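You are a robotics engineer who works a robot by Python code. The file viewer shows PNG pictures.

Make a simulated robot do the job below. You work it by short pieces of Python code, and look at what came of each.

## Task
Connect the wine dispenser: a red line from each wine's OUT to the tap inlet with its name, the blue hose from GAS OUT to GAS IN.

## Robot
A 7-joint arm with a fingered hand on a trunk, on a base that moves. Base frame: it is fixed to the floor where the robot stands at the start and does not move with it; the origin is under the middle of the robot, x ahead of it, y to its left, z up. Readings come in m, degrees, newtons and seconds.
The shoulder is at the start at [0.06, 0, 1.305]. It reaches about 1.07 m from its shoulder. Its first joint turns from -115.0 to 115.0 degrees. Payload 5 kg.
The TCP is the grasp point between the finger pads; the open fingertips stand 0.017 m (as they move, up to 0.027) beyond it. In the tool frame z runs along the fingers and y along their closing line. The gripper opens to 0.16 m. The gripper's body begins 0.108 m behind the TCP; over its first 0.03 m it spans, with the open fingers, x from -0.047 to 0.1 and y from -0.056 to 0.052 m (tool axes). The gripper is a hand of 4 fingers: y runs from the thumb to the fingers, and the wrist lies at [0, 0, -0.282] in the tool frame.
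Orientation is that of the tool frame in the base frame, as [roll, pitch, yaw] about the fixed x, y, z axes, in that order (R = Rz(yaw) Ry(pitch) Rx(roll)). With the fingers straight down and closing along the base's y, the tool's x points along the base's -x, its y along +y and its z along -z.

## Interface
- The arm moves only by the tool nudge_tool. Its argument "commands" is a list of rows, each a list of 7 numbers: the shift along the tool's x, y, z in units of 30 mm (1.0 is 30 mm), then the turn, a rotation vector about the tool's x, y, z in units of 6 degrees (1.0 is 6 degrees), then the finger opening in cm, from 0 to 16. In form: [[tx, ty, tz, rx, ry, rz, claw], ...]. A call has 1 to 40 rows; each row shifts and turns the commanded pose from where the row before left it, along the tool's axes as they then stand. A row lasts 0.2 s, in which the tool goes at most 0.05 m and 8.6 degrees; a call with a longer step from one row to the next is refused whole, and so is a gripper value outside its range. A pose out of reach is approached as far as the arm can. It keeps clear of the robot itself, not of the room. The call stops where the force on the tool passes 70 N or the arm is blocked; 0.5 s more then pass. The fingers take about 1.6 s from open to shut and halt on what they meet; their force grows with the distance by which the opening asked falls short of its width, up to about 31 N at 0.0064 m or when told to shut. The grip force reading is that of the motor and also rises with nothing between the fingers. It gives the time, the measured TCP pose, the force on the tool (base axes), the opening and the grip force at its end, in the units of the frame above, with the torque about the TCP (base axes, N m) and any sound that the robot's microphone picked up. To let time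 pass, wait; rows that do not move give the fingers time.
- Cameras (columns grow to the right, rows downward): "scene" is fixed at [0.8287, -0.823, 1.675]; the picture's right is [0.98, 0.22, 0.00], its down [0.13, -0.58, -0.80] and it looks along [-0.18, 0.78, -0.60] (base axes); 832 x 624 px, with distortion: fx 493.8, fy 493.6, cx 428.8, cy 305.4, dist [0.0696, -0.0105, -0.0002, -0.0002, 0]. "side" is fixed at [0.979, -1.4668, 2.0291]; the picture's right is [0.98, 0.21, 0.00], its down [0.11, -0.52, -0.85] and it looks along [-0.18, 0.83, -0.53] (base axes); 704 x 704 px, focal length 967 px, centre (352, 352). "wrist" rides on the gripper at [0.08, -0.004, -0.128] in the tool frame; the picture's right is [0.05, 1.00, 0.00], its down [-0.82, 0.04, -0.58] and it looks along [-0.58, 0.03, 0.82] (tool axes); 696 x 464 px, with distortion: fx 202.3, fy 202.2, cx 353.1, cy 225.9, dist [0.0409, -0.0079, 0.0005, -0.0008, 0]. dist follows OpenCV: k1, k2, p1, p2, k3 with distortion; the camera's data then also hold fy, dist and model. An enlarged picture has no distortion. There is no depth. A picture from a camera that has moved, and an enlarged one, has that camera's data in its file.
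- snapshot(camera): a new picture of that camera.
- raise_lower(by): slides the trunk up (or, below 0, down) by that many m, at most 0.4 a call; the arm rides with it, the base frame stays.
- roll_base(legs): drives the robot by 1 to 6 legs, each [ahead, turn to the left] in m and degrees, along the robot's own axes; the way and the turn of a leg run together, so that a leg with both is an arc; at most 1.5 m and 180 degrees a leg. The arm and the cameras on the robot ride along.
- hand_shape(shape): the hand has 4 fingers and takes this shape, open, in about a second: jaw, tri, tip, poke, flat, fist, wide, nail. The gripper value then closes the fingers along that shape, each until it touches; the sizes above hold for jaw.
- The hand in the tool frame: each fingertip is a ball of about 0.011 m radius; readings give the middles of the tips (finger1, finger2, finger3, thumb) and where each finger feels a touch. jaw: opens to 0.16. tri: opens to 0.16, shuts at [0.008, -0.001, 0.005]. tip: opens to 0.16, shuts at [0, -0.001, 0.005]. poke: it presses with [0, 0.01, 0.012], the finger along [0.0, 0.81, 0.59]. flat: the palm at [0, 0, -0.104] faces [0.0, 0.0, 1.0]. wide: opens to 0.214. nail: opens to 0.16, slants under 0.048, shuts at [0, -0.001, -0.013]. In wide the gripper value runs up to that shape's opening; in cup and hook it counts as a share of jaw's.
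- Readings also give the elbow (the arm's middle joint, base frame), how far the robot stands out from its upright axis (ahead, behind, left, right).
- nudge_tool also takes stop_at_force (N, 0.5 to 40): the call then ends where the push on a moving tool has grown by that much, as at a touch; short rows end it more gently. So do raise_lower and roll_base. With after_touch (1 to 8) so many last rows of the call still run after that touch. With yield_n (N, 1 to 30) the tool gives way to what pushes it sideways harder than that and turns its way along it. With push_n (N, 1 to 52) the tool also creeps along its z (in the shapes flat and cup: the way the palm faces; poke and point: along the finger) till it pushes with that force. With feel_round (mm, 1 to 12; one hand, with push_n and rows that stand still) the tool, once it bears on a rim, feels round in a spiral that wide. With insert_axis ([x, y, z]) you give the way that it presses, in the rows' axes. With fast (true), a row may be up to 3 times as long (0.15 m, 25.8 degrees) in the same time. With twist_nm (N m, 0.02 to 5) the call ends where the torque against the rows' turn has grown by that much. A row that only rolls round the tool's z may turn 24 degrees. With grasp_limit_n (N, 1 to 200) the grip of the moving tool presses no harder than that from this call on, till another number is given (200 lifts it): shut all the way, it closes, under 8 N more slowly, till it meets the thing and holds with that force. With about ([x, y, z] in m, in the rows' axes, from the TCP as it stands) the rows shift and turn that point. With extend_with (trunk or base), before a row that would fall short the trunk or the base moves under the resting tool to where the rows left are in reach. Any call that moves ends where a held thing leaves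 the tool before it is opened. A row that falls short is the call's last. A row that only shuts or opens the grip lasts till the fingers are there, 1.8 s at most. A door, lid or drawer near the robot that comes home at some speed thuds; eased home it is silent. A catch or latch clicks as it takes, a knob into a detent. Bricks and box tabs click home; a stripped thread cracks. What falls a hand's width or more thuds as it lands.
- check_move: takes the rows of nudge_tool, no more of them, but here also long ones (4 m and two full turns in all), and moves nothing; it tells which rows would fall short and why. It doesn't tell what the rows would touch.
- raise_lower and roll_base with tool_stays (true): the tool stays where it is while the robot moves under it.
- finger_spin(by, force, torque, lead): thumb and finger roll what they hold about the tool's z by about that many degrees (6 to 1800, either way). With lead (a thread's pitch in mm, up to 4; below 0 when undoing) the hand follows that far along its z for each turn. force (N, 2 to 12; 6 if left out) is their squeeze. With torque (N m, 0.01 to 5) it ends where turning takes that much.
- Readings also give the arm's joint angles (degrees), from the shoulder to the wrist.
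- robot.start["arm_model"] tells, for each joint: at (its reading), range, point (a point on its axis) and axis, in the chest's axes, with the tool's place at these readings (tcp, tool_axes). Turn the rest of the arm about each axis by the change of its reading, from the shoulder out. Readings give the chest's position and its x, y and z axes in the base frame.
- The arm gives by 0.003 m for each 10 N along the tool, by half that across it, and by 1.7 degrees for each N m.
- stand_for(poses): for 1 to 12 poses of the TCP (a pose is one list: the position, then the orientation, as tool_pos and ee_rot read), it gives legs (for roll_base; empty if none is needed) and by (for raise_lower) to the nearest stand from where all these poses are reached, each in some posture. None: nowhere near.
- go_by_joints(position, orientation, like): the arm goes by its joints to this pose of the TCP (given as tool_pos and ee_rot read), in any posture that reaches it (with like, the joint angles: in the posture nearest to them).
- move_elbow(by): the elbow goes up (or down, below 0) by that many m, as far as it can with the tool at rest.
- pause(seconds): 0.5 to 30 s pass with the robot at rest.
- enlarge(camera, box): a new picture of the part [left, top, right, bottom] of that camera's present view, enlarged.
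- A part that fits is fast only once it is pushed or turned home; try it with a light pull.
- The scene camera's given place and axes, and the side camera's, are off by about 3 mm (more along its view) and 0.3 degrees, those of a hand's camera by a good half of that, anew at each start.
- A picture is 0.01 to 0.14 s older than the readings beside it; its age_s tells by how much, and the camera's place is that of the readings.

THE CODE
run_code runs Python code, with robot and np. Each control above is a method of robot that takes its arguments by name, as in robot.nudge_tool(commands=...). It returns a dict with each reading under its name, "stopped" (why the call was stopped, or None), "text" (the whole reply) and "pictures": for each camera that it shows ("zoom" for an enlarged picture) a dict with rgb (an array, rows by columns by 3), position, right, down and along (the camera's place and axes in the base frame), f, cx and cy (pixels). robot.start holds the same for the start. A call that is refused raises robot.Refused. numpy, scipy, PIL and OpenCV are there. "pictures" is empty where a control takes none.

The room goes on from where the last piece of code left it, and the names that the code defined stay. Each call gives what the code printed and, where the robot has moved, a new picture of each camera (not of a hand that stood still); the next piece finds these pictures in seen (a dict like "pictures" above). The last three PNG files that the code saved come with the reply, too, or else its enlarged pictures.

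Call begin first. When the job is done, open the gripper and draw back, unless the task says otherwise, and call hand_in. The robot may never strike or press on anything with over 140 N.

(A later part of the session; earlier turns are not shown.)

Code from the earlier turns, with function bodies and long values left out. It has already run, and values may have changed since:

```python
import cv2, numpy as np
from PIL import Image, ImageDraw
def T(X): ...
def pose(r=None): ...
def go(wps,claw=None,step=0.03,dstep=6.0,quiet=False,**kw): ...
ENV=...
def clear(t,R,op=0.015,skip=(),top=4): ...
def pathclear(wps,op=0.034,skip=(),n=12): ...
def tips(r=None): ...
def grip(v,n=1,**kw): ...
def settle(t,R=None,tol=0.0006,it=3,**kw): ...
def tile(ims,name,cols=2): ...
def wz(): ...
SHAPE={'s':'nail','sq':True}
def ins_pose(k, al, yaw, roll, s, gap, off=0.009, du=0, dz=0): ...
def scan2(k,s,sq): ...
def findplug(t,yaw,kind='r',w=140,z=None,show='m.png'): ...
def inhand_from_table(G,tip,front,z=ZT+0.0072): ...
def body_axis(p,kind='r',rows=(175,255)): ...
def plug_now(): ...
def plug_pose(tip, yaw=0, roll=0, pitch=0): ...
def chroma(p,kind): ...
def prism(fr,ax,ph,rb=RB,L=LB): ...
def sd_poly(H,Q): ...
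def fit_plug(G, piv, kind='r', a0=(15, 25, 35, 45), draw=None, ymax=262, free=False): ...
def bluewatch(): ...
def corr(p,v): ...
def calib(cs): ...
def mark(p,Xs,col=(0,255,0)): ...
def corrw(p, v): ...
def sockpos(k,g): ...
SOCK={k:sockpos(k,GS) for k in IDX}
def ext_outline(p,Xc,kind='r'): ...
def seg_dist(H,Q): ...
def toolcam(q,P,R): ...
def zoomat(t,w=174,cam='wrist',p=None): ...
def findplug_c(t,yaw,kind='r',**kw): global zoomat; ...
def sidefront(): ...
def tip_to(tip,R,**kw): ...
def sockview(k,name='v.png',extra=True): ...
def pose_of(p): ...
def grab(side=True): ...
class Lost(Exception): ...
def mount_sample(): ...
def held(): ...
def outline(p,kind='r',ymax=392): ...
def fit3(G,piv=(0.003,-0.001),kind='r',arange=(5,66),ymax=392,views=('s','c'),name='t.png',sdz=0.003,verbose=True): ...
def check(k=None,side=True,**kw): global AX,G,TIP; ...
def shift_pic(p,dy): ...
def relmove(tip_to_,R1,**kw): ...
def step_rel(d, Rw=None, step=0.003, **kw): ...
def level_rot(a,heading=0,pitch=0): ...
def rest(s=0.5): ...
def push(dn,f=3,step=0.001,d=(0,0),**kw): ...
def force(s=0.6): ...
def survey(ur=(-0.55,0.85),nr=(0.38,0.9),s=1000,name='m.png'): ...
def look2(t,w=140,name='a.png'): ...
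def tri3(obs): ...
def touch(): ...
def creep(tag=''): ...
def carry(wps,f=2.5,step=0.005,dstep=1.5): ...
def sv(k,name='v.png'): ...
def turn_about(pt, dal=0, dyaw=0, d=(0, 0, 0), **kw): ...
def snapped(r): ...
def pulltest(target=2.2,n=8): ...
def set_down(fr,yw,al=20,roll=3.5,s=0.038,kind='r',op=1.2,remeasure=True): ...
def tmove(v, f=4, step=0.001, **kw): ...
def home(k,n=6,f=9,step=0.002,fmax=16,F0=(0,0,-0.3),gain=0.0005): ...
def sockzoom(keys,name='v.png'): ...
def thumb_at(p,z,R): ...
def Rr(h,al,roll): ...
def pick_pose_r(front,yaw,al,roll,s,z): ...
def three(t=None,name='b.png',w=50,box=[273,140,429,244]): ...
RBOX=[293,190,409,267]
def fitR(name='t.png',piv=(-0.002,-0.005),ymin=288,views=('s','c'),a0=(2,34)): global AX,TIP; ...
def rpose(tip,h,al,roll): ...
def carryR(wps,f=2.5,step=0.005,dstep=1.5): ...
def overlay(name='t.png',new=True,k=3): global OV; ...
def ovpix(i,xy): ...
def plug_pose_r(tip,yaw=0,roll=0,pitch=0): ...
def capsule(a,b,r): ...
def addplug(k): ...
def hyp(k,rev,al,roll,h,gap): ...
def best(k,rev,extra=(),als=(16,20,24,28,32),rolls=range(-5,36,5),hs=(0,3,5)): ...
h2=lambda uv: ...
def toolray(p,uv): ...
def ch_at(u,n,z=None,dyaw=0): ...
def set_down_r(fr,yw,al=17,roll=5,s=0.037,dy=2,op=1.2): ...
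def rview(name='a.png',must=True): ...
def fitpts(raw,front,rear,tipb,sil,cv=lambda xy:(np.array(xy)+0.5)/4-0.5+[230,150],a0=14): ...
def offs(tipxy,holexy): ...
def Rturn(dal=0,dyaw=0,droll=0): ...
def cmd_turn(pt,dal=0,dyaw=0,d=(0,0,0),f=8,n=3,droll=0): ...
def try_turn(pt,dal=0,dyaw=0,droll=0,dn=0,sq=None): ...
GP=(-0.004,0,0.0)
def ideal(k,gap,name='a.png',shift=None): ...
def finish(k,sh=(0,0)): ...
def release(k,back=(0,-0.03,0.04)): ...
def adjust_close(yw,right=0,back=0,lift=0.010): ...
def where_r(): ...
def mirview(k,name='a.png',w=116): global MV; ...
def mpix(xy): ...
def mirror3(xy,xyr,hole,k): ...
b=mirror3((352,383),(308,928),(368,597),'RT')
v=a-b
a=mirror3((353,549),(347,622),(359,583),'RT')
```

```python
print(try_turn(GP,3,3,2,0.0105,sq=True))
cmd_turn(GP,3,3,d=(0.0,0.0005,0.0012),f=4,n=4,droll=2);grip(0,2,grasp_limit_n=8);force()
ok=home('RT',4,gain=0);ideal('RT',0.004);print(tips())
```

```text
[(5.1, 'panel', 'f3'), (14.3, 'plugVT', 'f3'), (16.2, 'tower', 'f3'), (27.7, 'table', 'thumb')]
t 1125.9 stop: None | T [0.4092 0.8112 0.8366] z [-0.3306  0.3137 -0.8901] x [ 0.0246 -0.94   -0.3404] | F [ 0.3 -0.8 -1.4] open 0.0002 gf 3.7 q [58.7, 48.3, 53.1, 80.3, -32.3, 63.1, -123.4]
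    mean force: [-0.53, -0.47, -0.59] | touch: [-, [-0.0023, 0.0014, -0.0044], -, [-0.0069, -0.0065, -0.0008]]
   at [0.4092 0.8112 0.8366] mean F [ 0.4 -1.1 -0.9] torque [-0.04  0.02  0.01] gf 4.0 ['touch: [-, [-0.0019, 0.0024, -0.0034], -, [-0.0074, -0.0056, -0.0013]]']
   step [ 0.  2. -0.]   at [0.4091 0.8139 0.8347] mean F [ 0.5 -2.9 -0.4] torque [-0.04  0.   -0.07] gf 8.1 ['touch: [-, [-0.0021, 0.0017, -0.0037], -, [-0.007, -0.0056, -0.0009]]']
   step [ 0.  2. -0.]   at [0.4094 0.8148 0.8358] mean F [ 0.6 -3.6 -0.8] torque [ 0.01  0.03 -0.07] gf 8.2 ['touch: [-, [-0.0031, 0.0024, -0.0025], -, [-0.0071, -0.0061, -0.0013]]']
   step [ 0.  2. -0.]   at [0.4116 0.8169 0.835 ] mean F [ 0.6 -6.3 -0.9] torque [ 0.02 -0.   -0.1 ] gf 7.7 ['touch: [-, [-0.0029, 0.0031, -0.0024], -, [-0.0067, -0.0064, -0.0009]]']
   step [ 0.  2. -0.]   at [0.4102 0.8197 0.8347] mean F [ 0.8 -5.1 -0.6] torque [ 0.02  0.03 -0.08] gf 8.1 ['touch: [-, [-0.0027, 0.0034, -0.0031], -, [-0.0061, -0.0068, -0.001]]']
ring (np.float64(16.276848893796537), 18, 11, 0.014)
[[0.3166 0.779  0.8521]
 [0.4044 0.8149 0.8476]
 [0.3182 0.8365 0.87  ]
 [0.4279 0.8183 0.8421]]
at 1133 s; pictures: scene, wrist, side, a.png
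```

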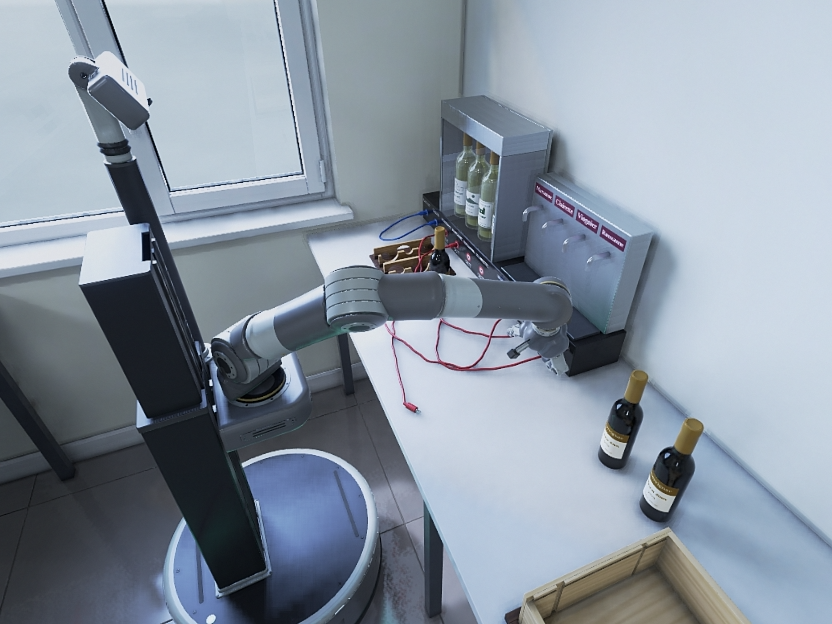

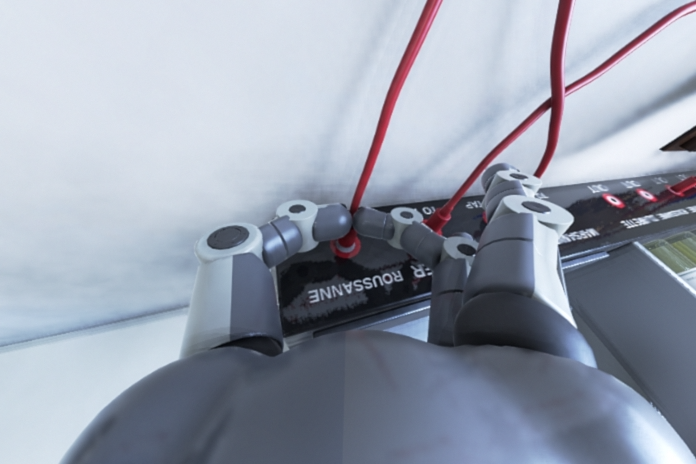

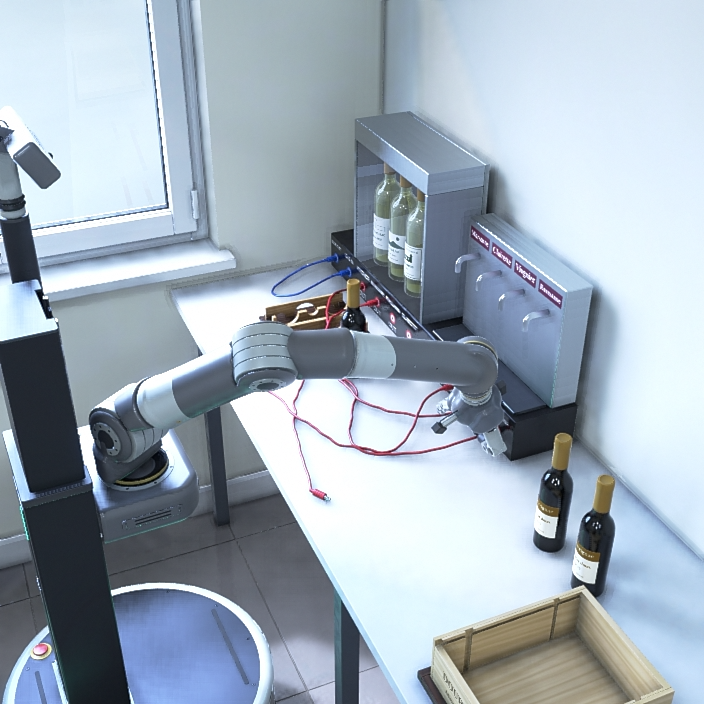

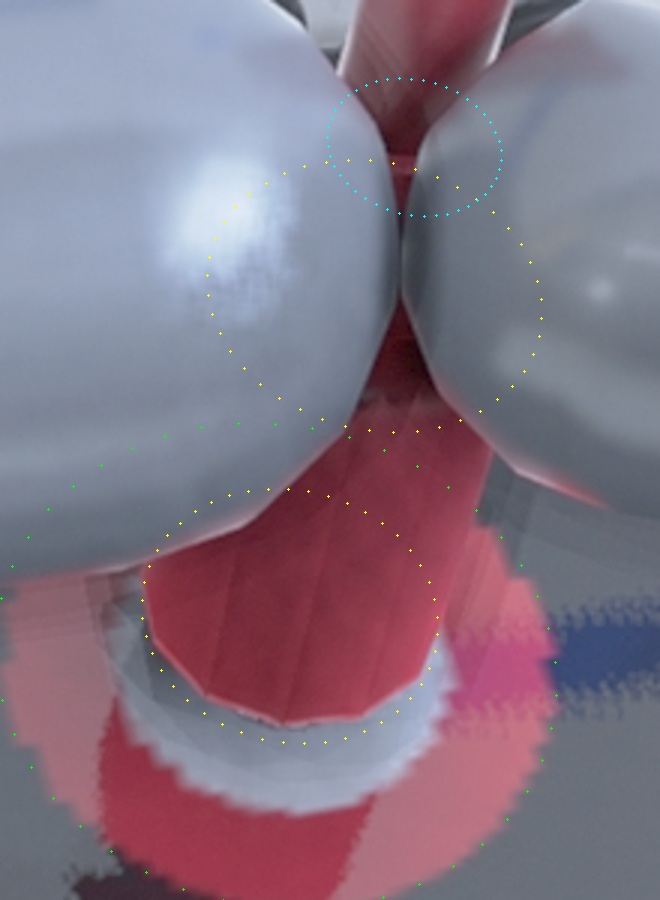

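```python
tmove([-0.0003,0,0.0014],5);force()
ok=home('RT',6,gain=0);ideal('RT',0.0)
if ok: finish('RT')
```

```text
at [0.4096 0.8192 0.8365] mean F [ 0.7 -4.5 -1.5] torque [-0.07  0.02 -0.1 ] gf 8.2 ['touch: [-, [-0.0036, 0.0028, -0.0043], -, [-0.0058, -0.0065, -0.0006]]']
   step [ 0.  2. -0.]   at [0.4104 0.8193 0.8365] mean F [ 1.  -8.1 -2.1] torque [-0.04  0.   -0.06] gf 8.1 ['touch: [-, [-0.0033, 0.0031, -0.0041], -, [-0.0053, -0.0066, -0.0008]]']
   step [ 0.  2. -0.]   at [0.4098 0.8204 0.8377] mean F [  1.  -12.3  -2. ] torque [-0.02  0.01 -0.08] gf 7.8 ['touch: [-, [-0.002, 0.0033, -0.0028], -, [-0.0068, -0.0069, -0.0009]]']
   step [ 0.  2. -0.]   at [0.4101 0.8236 0.8373] mean F [ 2.  -8.6 -2.2] torque [-0.07  0.02 -0.09] gf 8.6 ['touch: [-, [-0.0029, 0.0031, -0.0048], -, [-0.0064, -0.0074, -0.0008]]']
SNAP
ring (np.float64(15.103292875369789), 18, 12, 0.0135)
   at [0.4102 0.8236 0.8373] mean F [  1.3 -11.4  -2.6] torque [-0.02  0.02 -0.08] gf 7.8 ['touch: [-, [-0.0026, 0.0028, -0.0035], -, [-0.0068, -0.0073, -0.0008]]']
   at [0.4099 0.8235 0.837 ] mean F [ 0.3  2.3 -0.4] torque [-0.05  0.02 -0.05] gf 7.7 ['touch: [-, [-0.0029, 0.0023, -0.0022], -, [-0.0074, -0.008, -0.0002]]']
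   at [0.4099 0.8235 0.837 ] mean F [ 0.4  2.8 -0.4] torque [-0.07  0.02 -0.04] gf 8.5 ['touch: [-, [-0.0019, 0.0013, -0.0028], -, [-0.0076, -0.0068, -0.0012]]']
   at [0.4099 0.8233 0.837 ] mean F [ 0.5  2.4 -0.7] torque [-0.05 -0.02 -0.05] gf 7.9 ['touch: [-, [-0.0018, 0.0016, -0.0031], -, [-0.0067, -0.007, -0.0013]]']
   at [0.4099 0.8233 0.837 ] mean F [ 0.7  2.6 -0.7] torque [-0.02  0.    0.  ] gf 7.9 ['touch: [-, [-0.0021, 0.0025, -0.0034], -, [-0.0058, -0.0064, -0.0006]]']
0 [(15.6, 'panel', 'f3'), (22.9, 'tower', 'f3'), (28.2, 'table', 'thumb'), (44.9, 'plugVT', 'f3')] [(15.6, 'panel', 'f3'), (22.9, 'tower', 'f3'), (28.2, 'table', 'thumb'), (44.9, 'plugVT', 'f3')]
0.01 [(20.6, 'panel', 'f3'), (26.1, 'tower', 'f3'), (37.1, 'table', 'thumb'), (53.3, 'plugVT', 'f3')] [(18.1, 'panel', 'f3'), (23.0, 'tower', 'f3'), (38.2, 'table', 'thumb'), (51.6, 'plugVT', 'f2')]
0.02 [(26.5, 'panel', 'thumb'), (30.3, 'tower', 'f3'), (46.0, 'table', 'thumb'), (61.8, 'plugVT', 'f3')] [(20.3, 'panel', 'thumb'), (24.5, 'tower', 'f3'), (48.2, 'table', 'thumb'), (57.5, 'plugVT', 'f2')]
at 1145 s; pictures: scene, wrist, side, a.png, v.png
```

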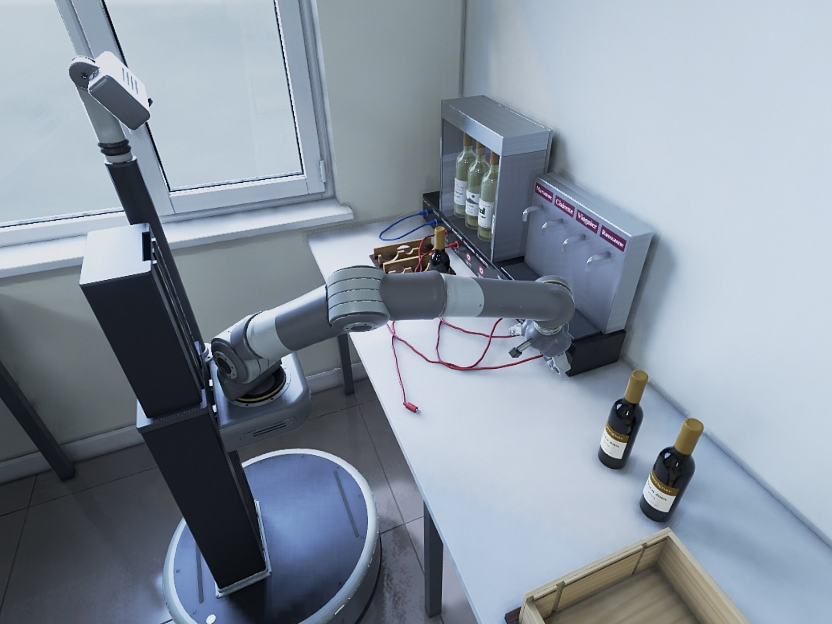

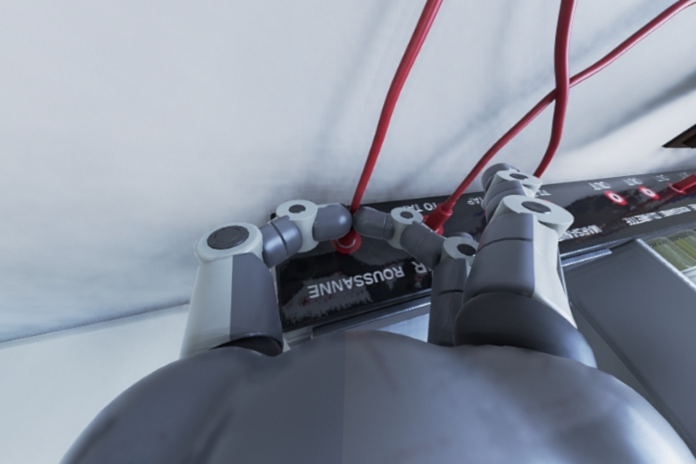

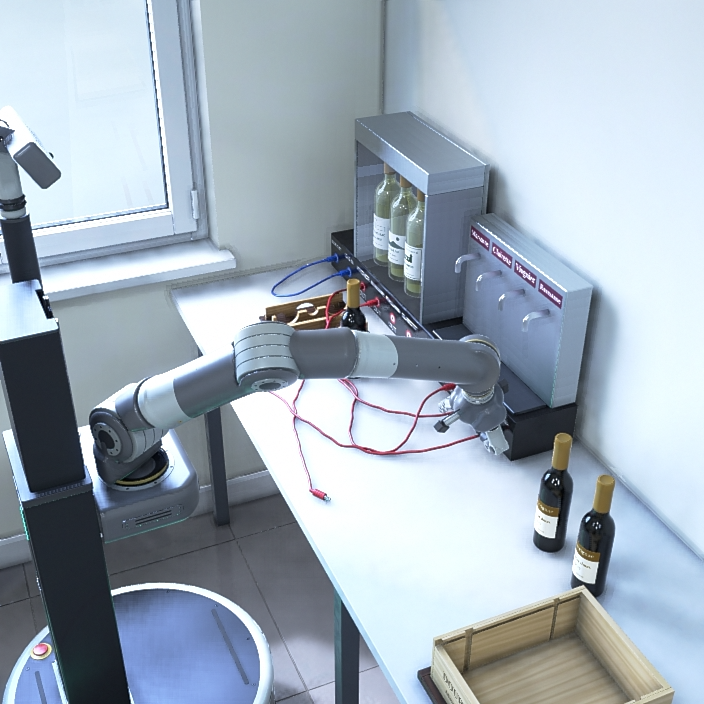

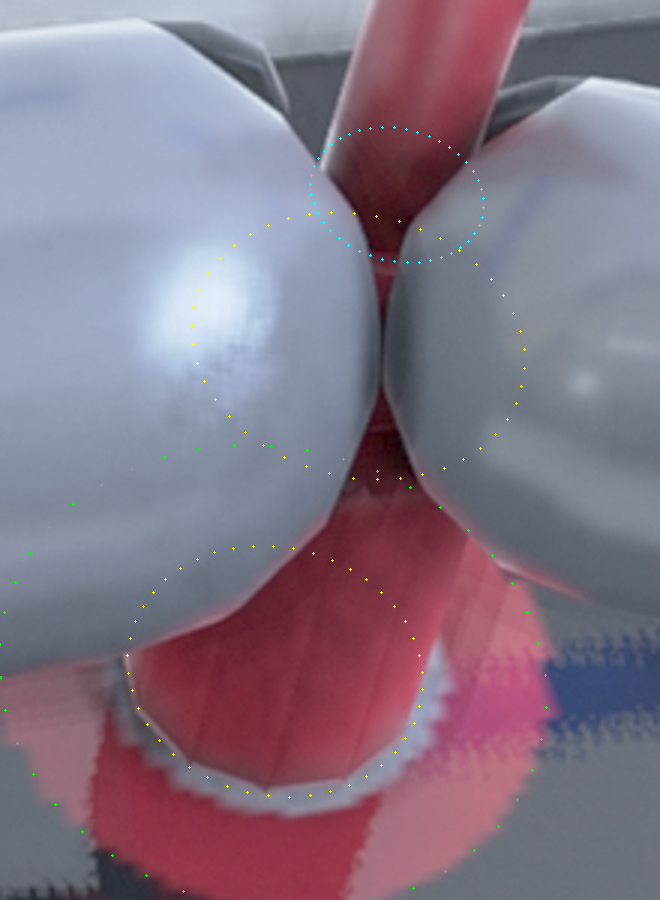

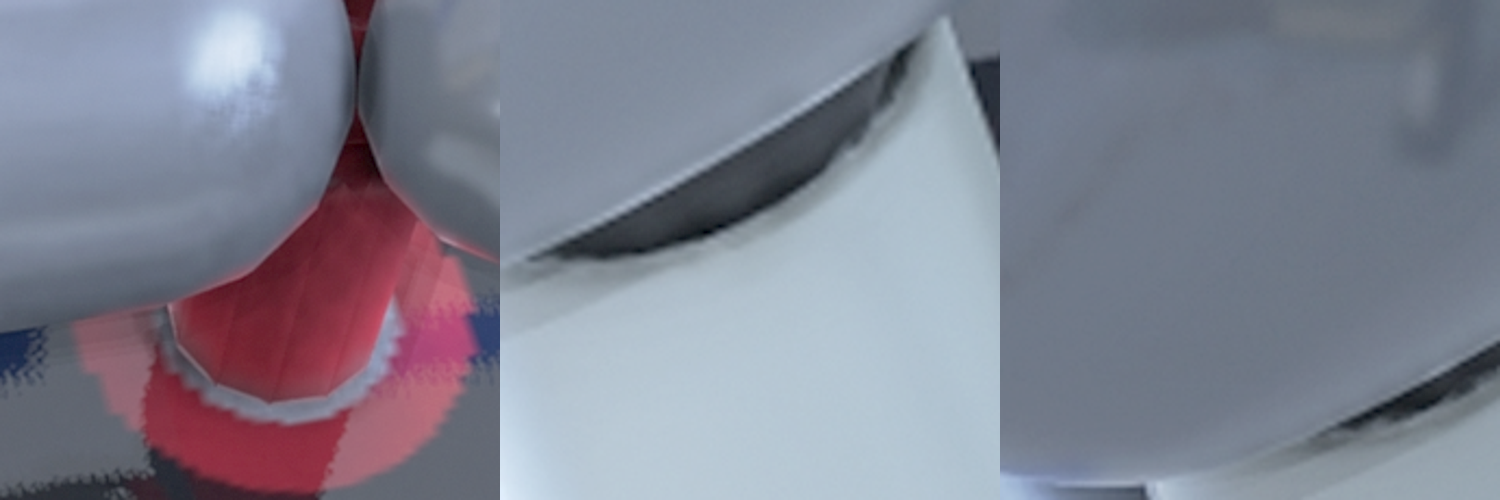

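```python
P,R=pose();tRT,RRT=T(P),R
release('RT',(0,-0.01,0.02))
ENV.pop('plugVT')
R=Rr(3,19,16);tV=tRT+SOCK['VT']-SOCK['RT']+[0.0005,-0.0025,0];z=T(R[:,2])
print(clear(tV,R,0.012));SHAPE['sq']=True;print(clear(tV+[0,0.003,0],R,0.0));SHAPE['sq']=False
W=[(tV-z*0.04,R),(tV-z*0.018,R)];pathclear(W,0.012)
go(W,claw=1.2,step=0.005,dstep=2,stop_at_force=3);settle(tV-z*0.015,R,step=0.002,stop_at_force=2.5,it=2,tol=0.001)
three(box=RBOX,name='a.png');sockzoom(['CT','VT','RT'])
```

```text
at [0.4098 0.8235 0.837 ] mean F [ 1.6 -7.6 -1.3] torque [ 0.01  0.02 -0.06] gf 8.6 ['touch: [-, [-0.0036, 0.0033, -0.0032], -, [-0.0072, -0.0065, -0.0009]]']
   at [0.4099 0.8237 0.8366] mean F [ 1.6 -4.1 -1.3] torque [-0.02  0.03 -0.11] gf 8.4 ['touch: [-, [-0.0028, 0.0028, -0.0033], -, [-0.0074, -0.007, -0.001]]']
t 1150.1 stop: None | T [0.4101 0.8239 0.8365] z [-0.3285  0.3161 -0.89  ] x [ 0.0279 -0.9387 -0.3437] | F [-0.2  0.1  0.3] open 0.0114 gf 0.1 q [56.9, 49.4, 52.3, 77.5, -32.9, 64.4, -123.8]
    mean force: [-0.63, -0.15, 0.0]
   at [0.41   0.8238 0.8365] mean F [ 0.2 -0.2 -0.2] torque [-0.02  0.01 -0.01] gf 0.0 []
   at [0.416  0.8196 0.8539] mean F [ 0.   0.1 -0. ] torque [-0.01 -0.02 -0.01] gf 0.0 []
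[(7.4, 'panel', 'f3'), (15.4, 'plugRT', 'thumb'), (15.4, 'tower', 'f3'), (29.6, 'table', 'thumb')]
[(-3.0, 'panel', 'f3'), (9.7, 'tower', 'f3'), (13.0, 'plugCT', 'f3'), (17.7, 'plugRT', 'thumb')]
clear [(25.6, 'plugRT', 'thumb'), (16.8, 'panel', 'f3')]
t 1161.0 stop: None | T [0.3264 0.8133 0.8523] z [-0.2785  0.3087 -0.9095] x [-0.0381 -0.9497 -0.3107] | F [-0.3 -0.   0. ] open 0.0114 gf 0.1 q [51.8, 41.1, 51.2, 86.6, -30.5, 57.8, -108.6]
t 1162.5 stop: None | T [0.3247 0.8179 0.851 ] z [-0.2745  0.3155 -0.9084] x [-0.0447 -0.9478 -0.3156] | F [-0.4  0.5  0.3] open 0.0114 gf 0.1 q [51.5, 41.3, 50.9, 86.5, -30.5, 57.0, -107.9]
at 1163 s; pictures: scene, wrist, side, a.png, v.png
```

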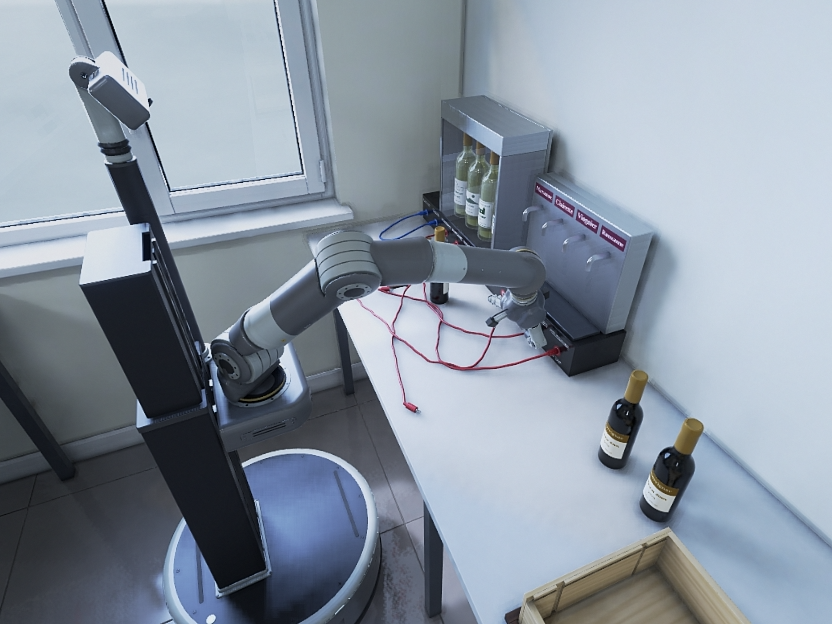

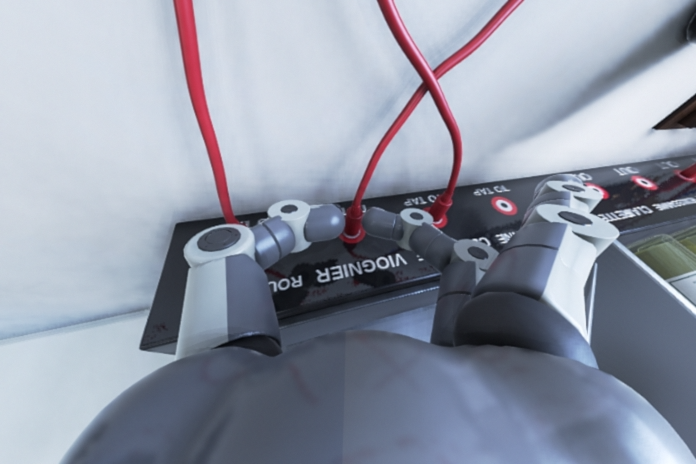

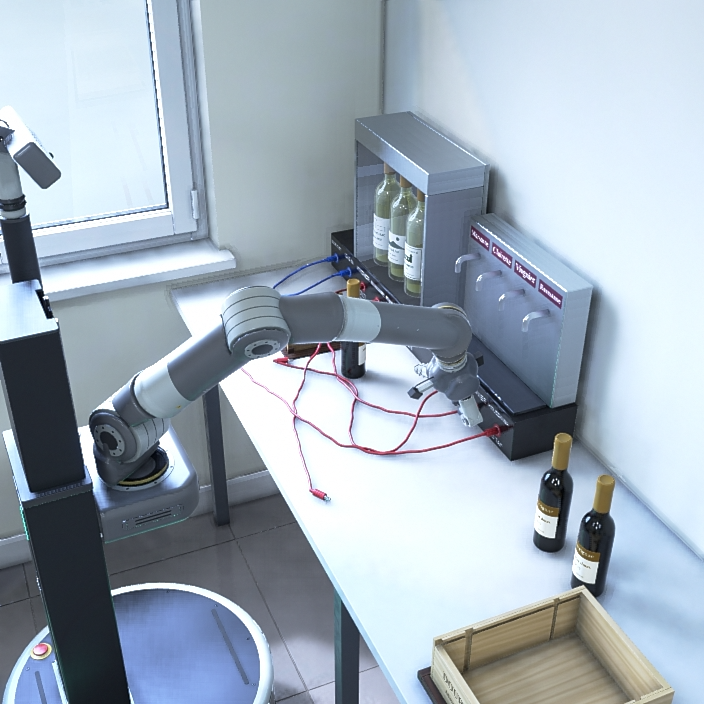

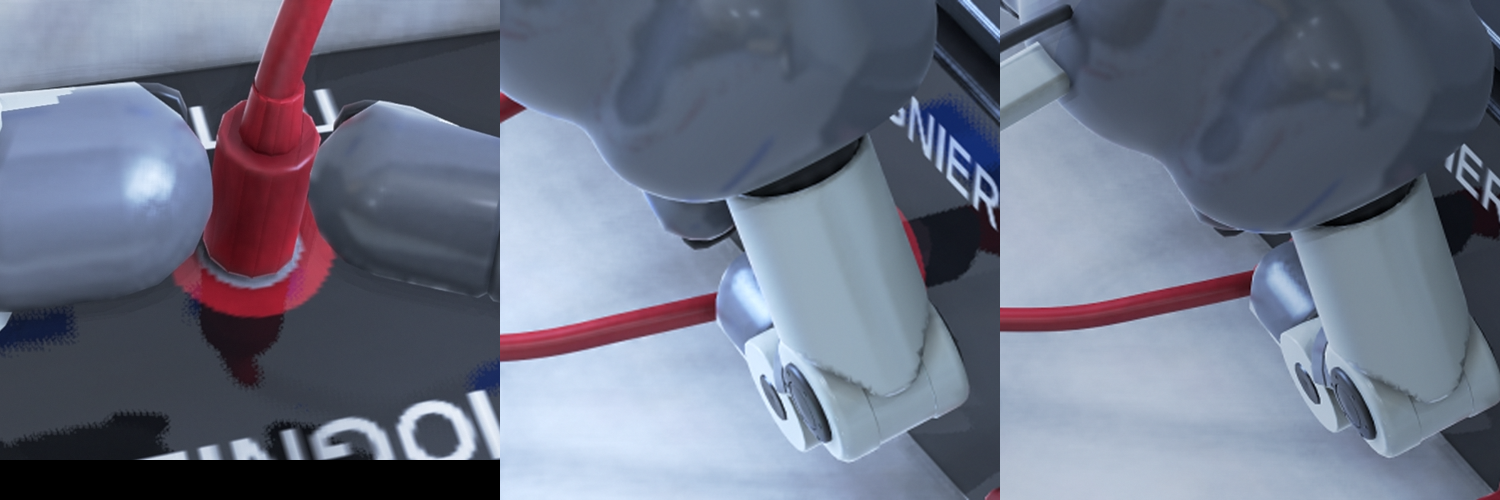

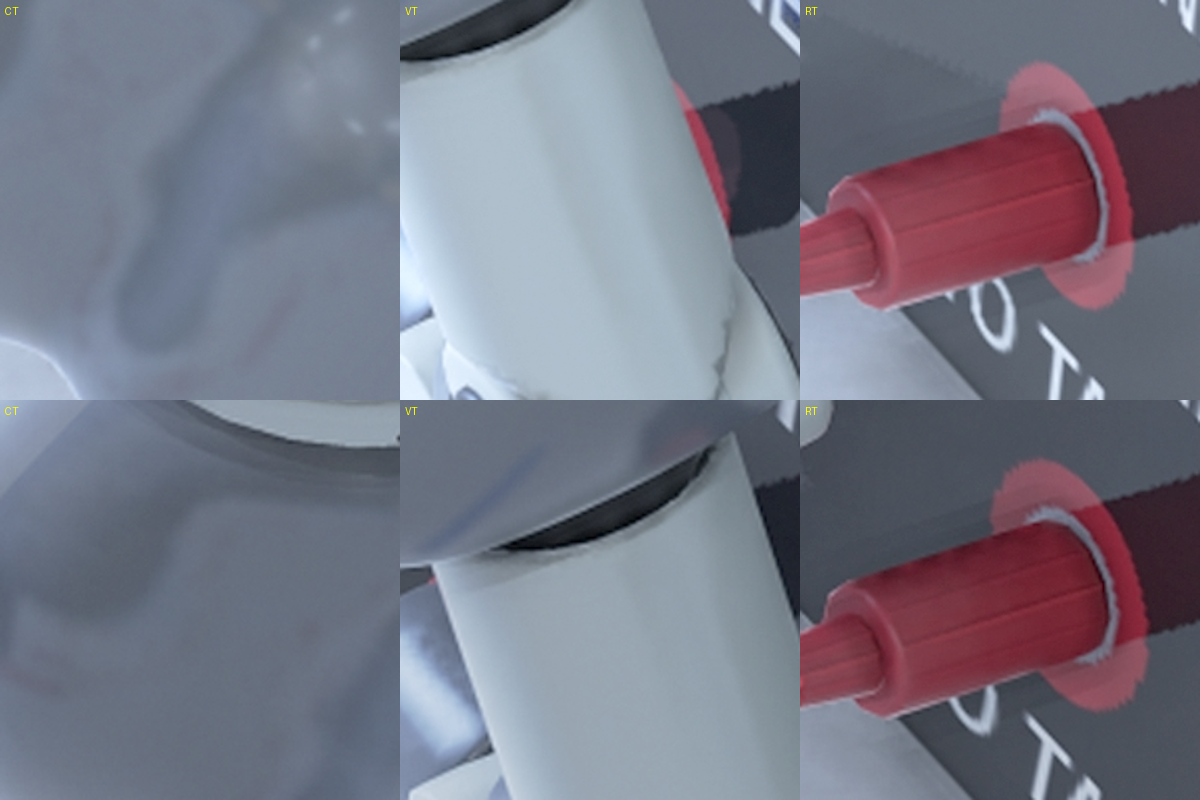

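```python
P,R=pose();z=T(R[:,2]);y=T(R[:,1])
cmd_turn(GP,0,3,d=y*0.0012,f=3,n=3)
tmove(z*0.0145,2.2,step=0.001);force();ims=[rview()]
grip(0,3,grasp_limit_n=3);force();ims.append(rview());tile(ims,'b.png',2);ideal('VT',0.0008)
```

```text
at [0.3203 0.8215 0.8367] mean F [ 0.3 -0.1 -0.2] torque [-0.04 -0.01 -0.02] gf 0.1 []
   F [0.7 0.8 0.4] gf 0.1 idle y 0.125 None
t 1169.0 stop: None | T [0.3199 0.8213 0.8371] z [-0.2896  0.3017 -0.9084] x [ 0.0017 -0.9489 -0.3156] | F [-0.8 -1.6  0.4] open 0.0011 gf 3.3 q [50.5, 43.4, 50.8, 85.5, -31.4, 57.2, -110.3]
    mean force: [-0.67, 0.06, 0.28] | touch: [-, [-0.001, 0.0031, -0.0017], -, [-0.0067, -0.0051, -0.0015]]
   at [0.3201 0.8213 0.837 ] mean F [-1.  -0.8  0.5] torque [ 0.    0.04 -0.01] gf 3.1 ['touch: [-, [-0.0008, 0.0026, -0.0022], -, [-0.0068, -0.0051, -0.0024]]']
   F [-0.8 -0.6  1.4] gf 3.1 idle y 0.111 touch: [-, [-0.0008, 0.0026, -0.0022], -, [-0.0068, -0.0051, -0.0024]]
ring (np.float64(15.756381503852749), 7, 1, 0.014)
at 1170 s; pictures: scene, wrist, side, b.png, a.png
```

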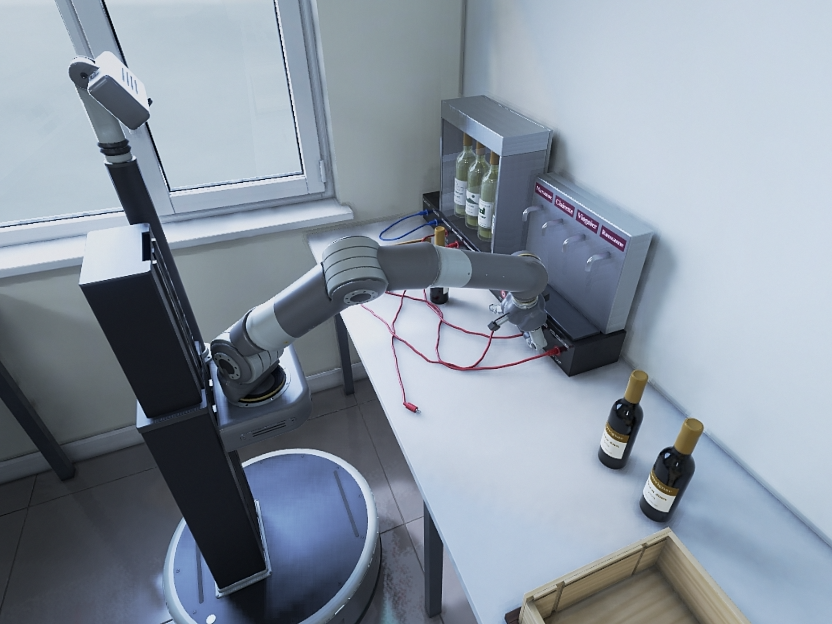

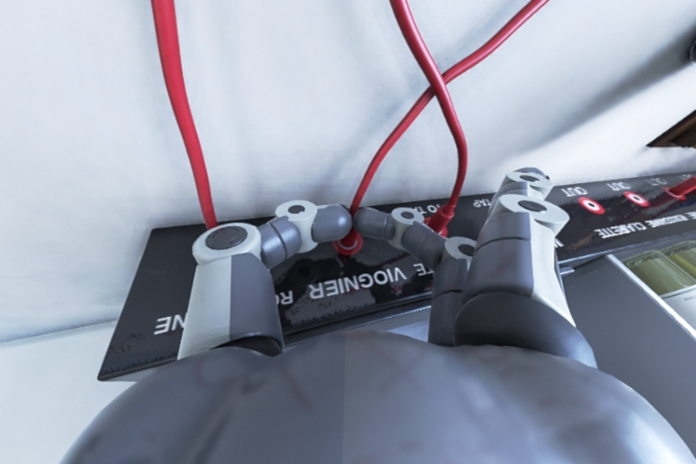

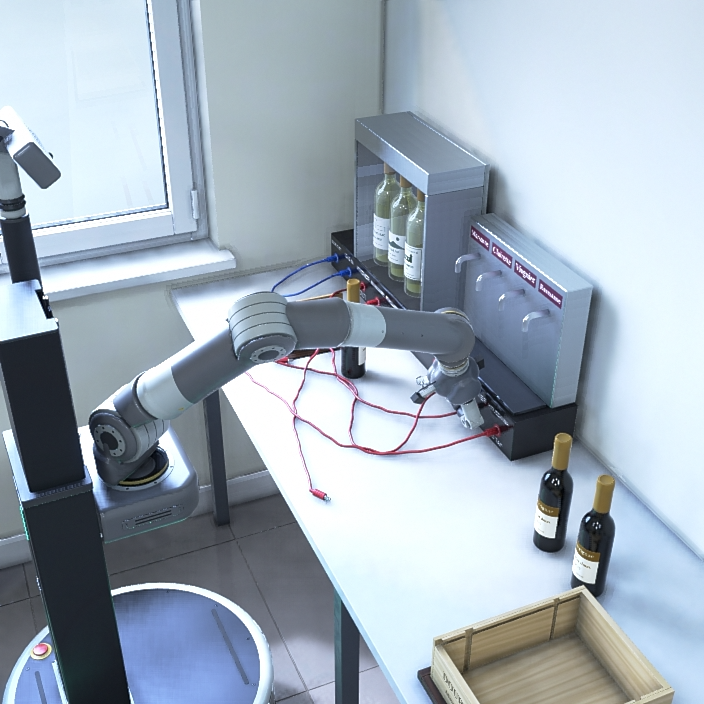

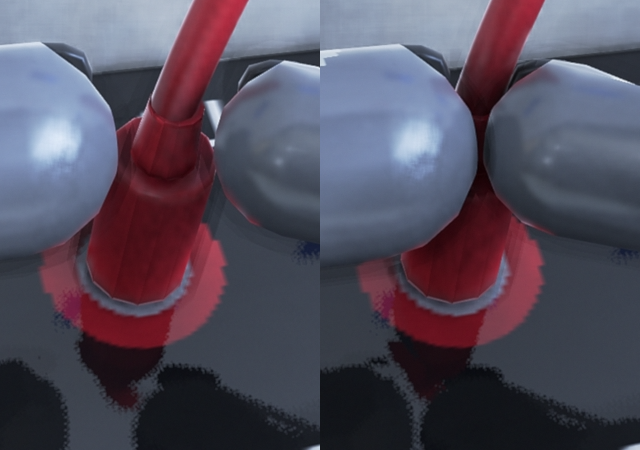

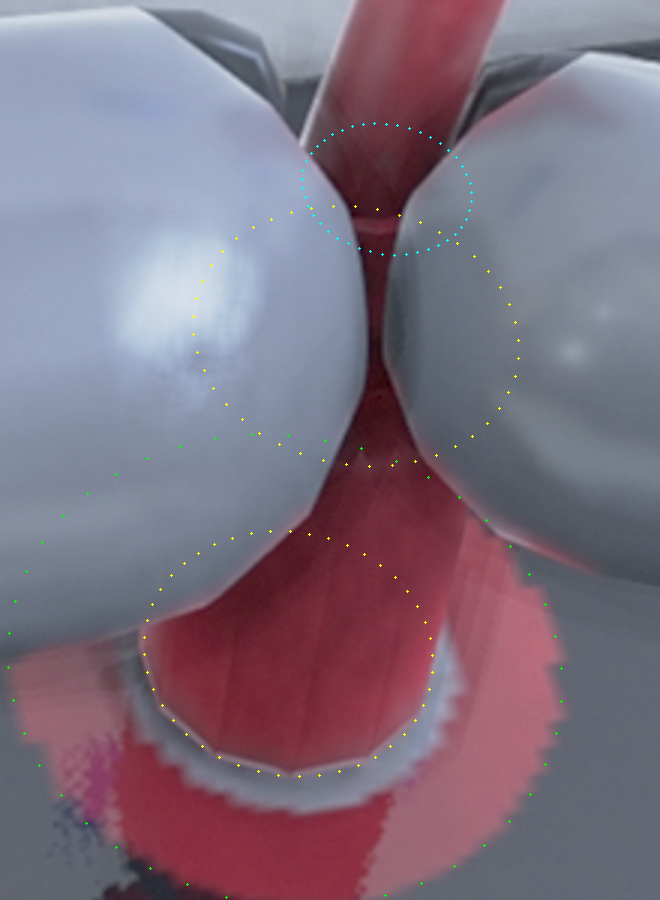

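```python
grip(0,2,grasp_limit_n=8);tmove([-0.0005,0,0.0007],4)
for i in range(5):
    tmove([0,0.0017,0],8,step=0.0007);F=force()
    if -F[1]>11: break
ideal('VT',0.0)
tmove([0,(F[1]+2.5)*0.00042,0],20);force()
grip(1.1,3);force();SHAPE['sq']=False
P,R=pose();z=T(R[:,2]);r=tmove(-z*0.02,3,step=0.0015);force()
if not r['stopped']:
    tmove([0,-0.03,0.04],3,step=0.004);addplug('VT')
    w=[(np.array([0.33,0.68,0.98]),Rr(-10,12,5)),(np.array([0.42,0.52,1.0]),Rr(-45,12,5))];pathclear(w,0.011)
    go(w,step=0.015,dstep=3,stop_at_force=5)
sockzoom(['CT','VT','RT']);survey()
```

```text
t 1170.5 stop: None | T [0.3199 0.8212 0.8383] z [-0.2879  0.3034 -0.9083] x [ 0.0017 -0.9483 -0.3173] | F [-1.5 -0.8  1.6] open 0.0006 gf 8.2 q [50.5, 43.4, 50.8, 85.5, -31.4, 57.2, -110.3]
    mean force: [-1.27, -0.03, 1.11] | touch: [-, [-0.001, 0.0016, -0.0026], -, [0.0002, -0.0034, -0.0037]]
t 1171.7 stop: stopped in row 1: the held thing left the tool; the commanded pose is now the measured one | T [0.3203 0.821  0.8387] z [-0.2879  0.3018 -0.9089] x [ 0.0017 -0.9489 -0.3156] | F [ 0.  -1.   1.2] open 0.0001 gf 8.1 q [50.6, 43.4, 50.8, 85.5, -31.4, 57.3, -110.4]
    stopped in row 1: the held thing left the tool; the commanded pose is now the measured one
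   at [0.3211 0.8235 0.8381] mean F [ 0.2 -0.9  2.2] torque [-0.    0.01 -0.01] gf 8.0 []
   at [0.3219 0.8234 0.8387] mean F [-0.1 -1.6  1.2] torque [-0.    0.05 -0.01] gf 3.7 []
   at [0.3211 0.8235 0.8383] mean F [ 1.  -4.2  1.9] torque [ 0.02 -0.01 -0.05] gf 7.6 []
   at [0.3212 0.8237 0.838 ] mean F [ 1.1 -9.   2.3] torque [ 0.03  0.02 -0.06] gf 8.1 ['touch: [-, -, -, [-0.0038, -0.0021, -0.008]]']
   at [0.3206 0.825  0.8376] mean F [  1.  -14.4   2.8] torque [ 0.06  0.02 -0.05] gf 7.8 ['touch: [-, -, -, [-0.0058, -0.0021, -0.0066]]']
ring (np.float64(12.11308596526858), 17, 4, 0.0135)
   at [0.3207 0.8237 0.8387] mean F [ 0.2 -1.5  1.8] torque [0.03 0.01 0.02] gf 7.1 []
t 1182.8 stop: None | T [0.3206 0.8239 0.838 ] z [-0.2901  0.3028 -0.9078] x [ 0.0033 -0.9483 -0.3173] | F [-0.4  0.7 -0.4] open 0.0111 gf 0.1 q [50.1, 43.8, 50.5, 84.7, -31.6, 57.6, -110.5]
    mean force: [-0.15, -0.26, 0.47]
   at [0.3206 0.8239 0.838 ] mean F [ 0.1 -0.1  0.1] torque [-0.03  0.02 -0.01] gf 0.2 []
   at [0.3261 0.8183 0.8546] mean F [-0.1 -0.2  0.2] torque [ 0.   -0.03  0.02] gf 0.0 []
clear [(56.4, 'panel', 'thumb'), (132.4, 'bottle', 'f1')]
t 1203.7 stop: None | T [0.4199 0.5202 1.0022] z [ 0.0827  0.2077 -0.9747] x [-0.7053 -0.6787 -0.2045] | F [-0.2 -0.2 -0.2] open 0.011 gf 0.0 q [75.7, -15.8, 38.6, 115.9, -7.2, 76.0, -105.7]
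at 1204 s; pictures: scene, wrist, side, a.png, v.png, m.png
```

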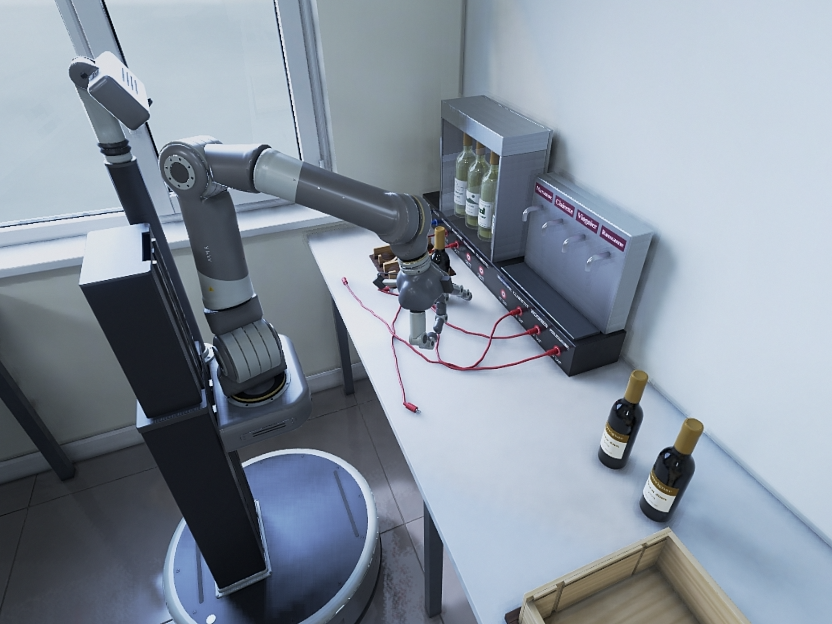

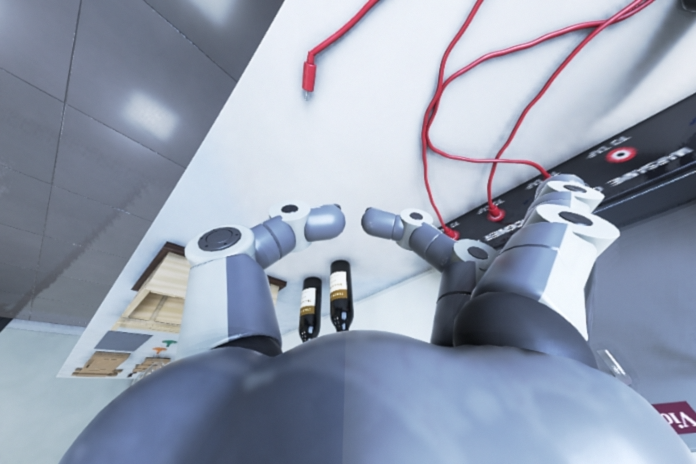

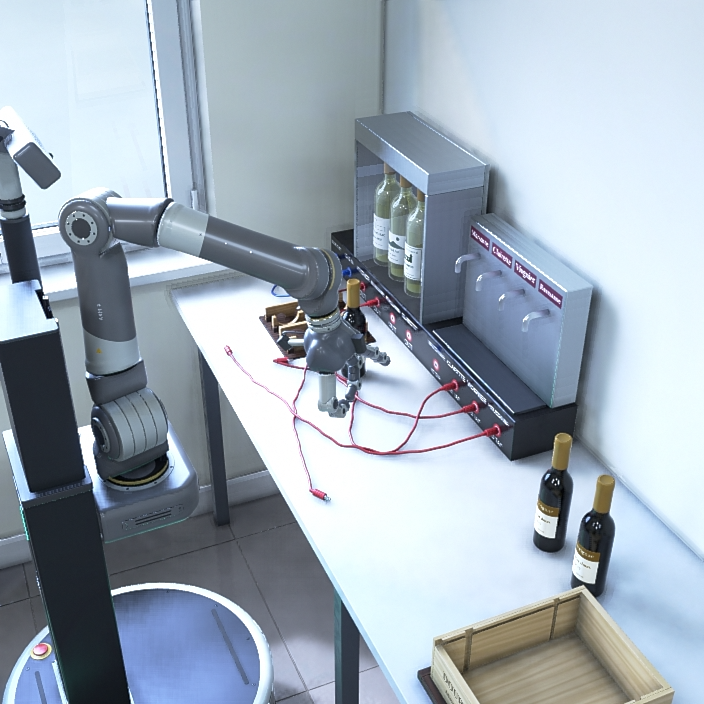

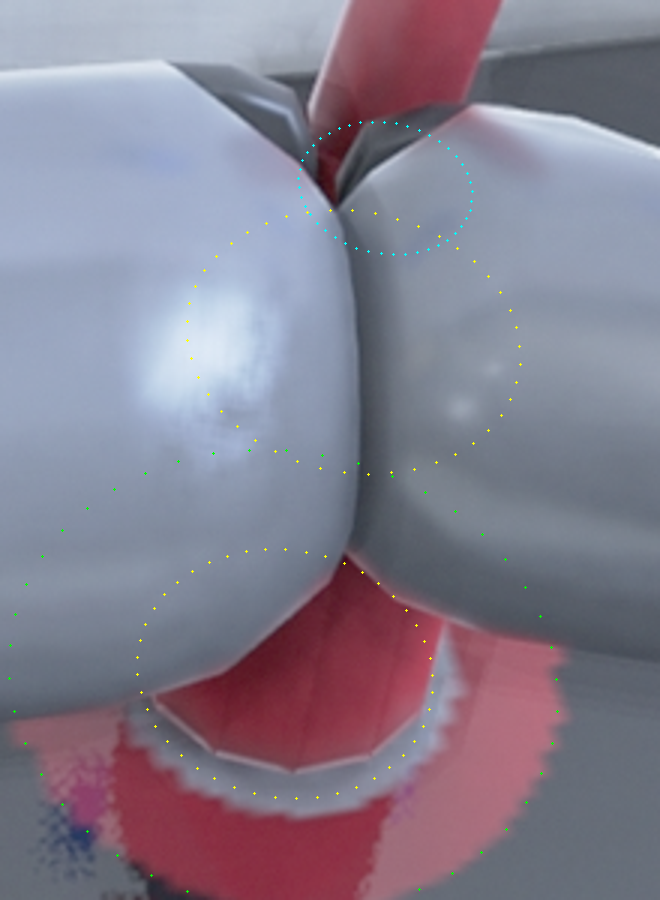

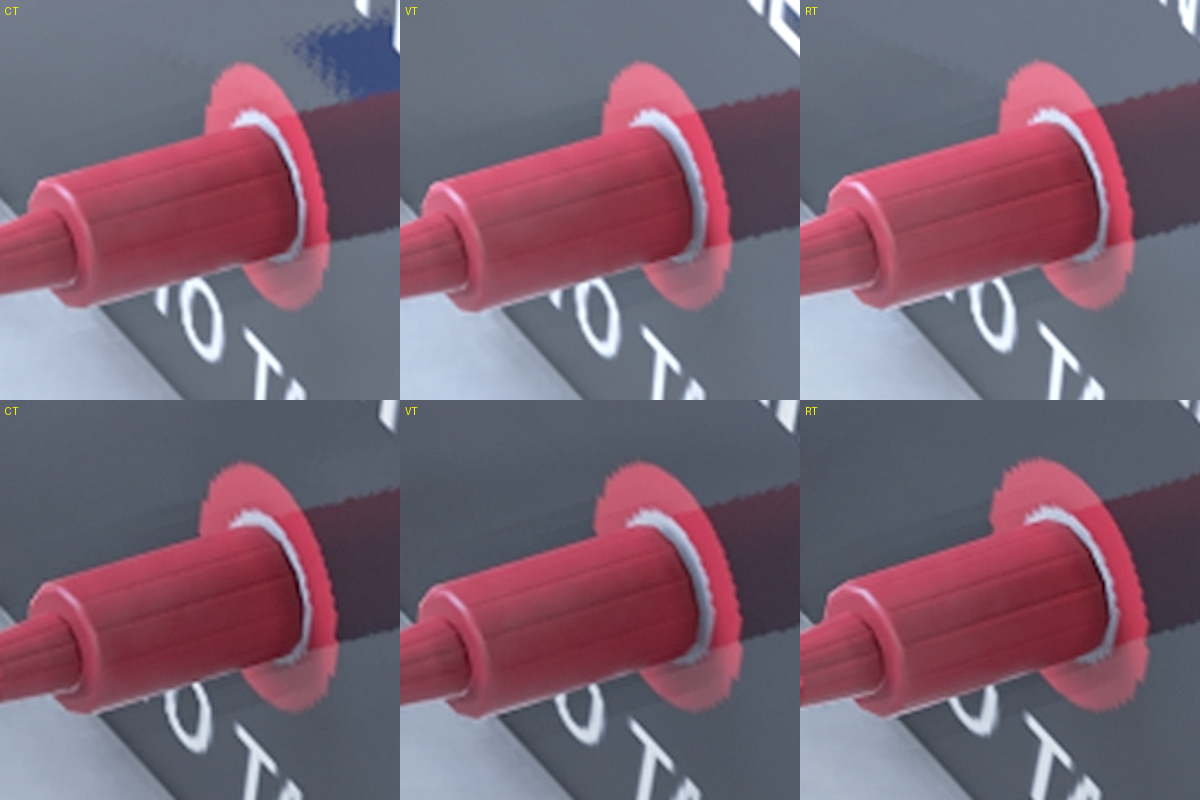

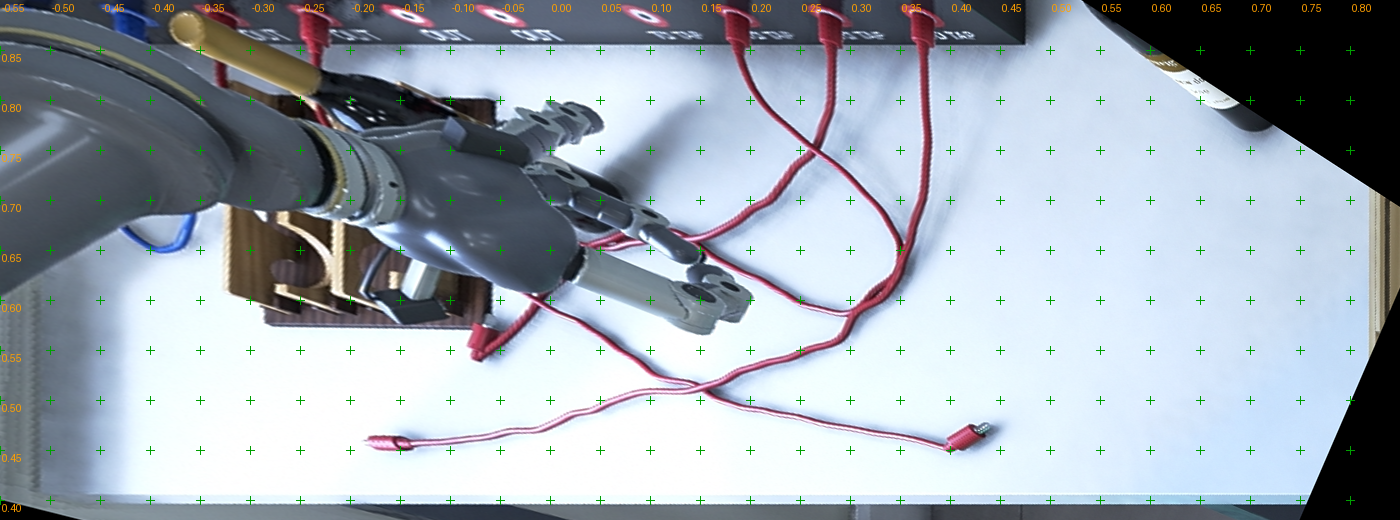

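```python
Image.fromarray(robot.snapshot(camera='scene')['pictures']['scene']['rgb']).save('s1.png')
Image.fromarray(robot.snapshot(camera='side')['pictures']['side']['rgb']).save('s2.png')
Image.fromarray(robot.snapshot(camera='wrist')['pictures']['wrist']['rgb']).save('s3.png')
```

```text
at 1204 s; pictures: s1.png, s2.png, s3.png
```

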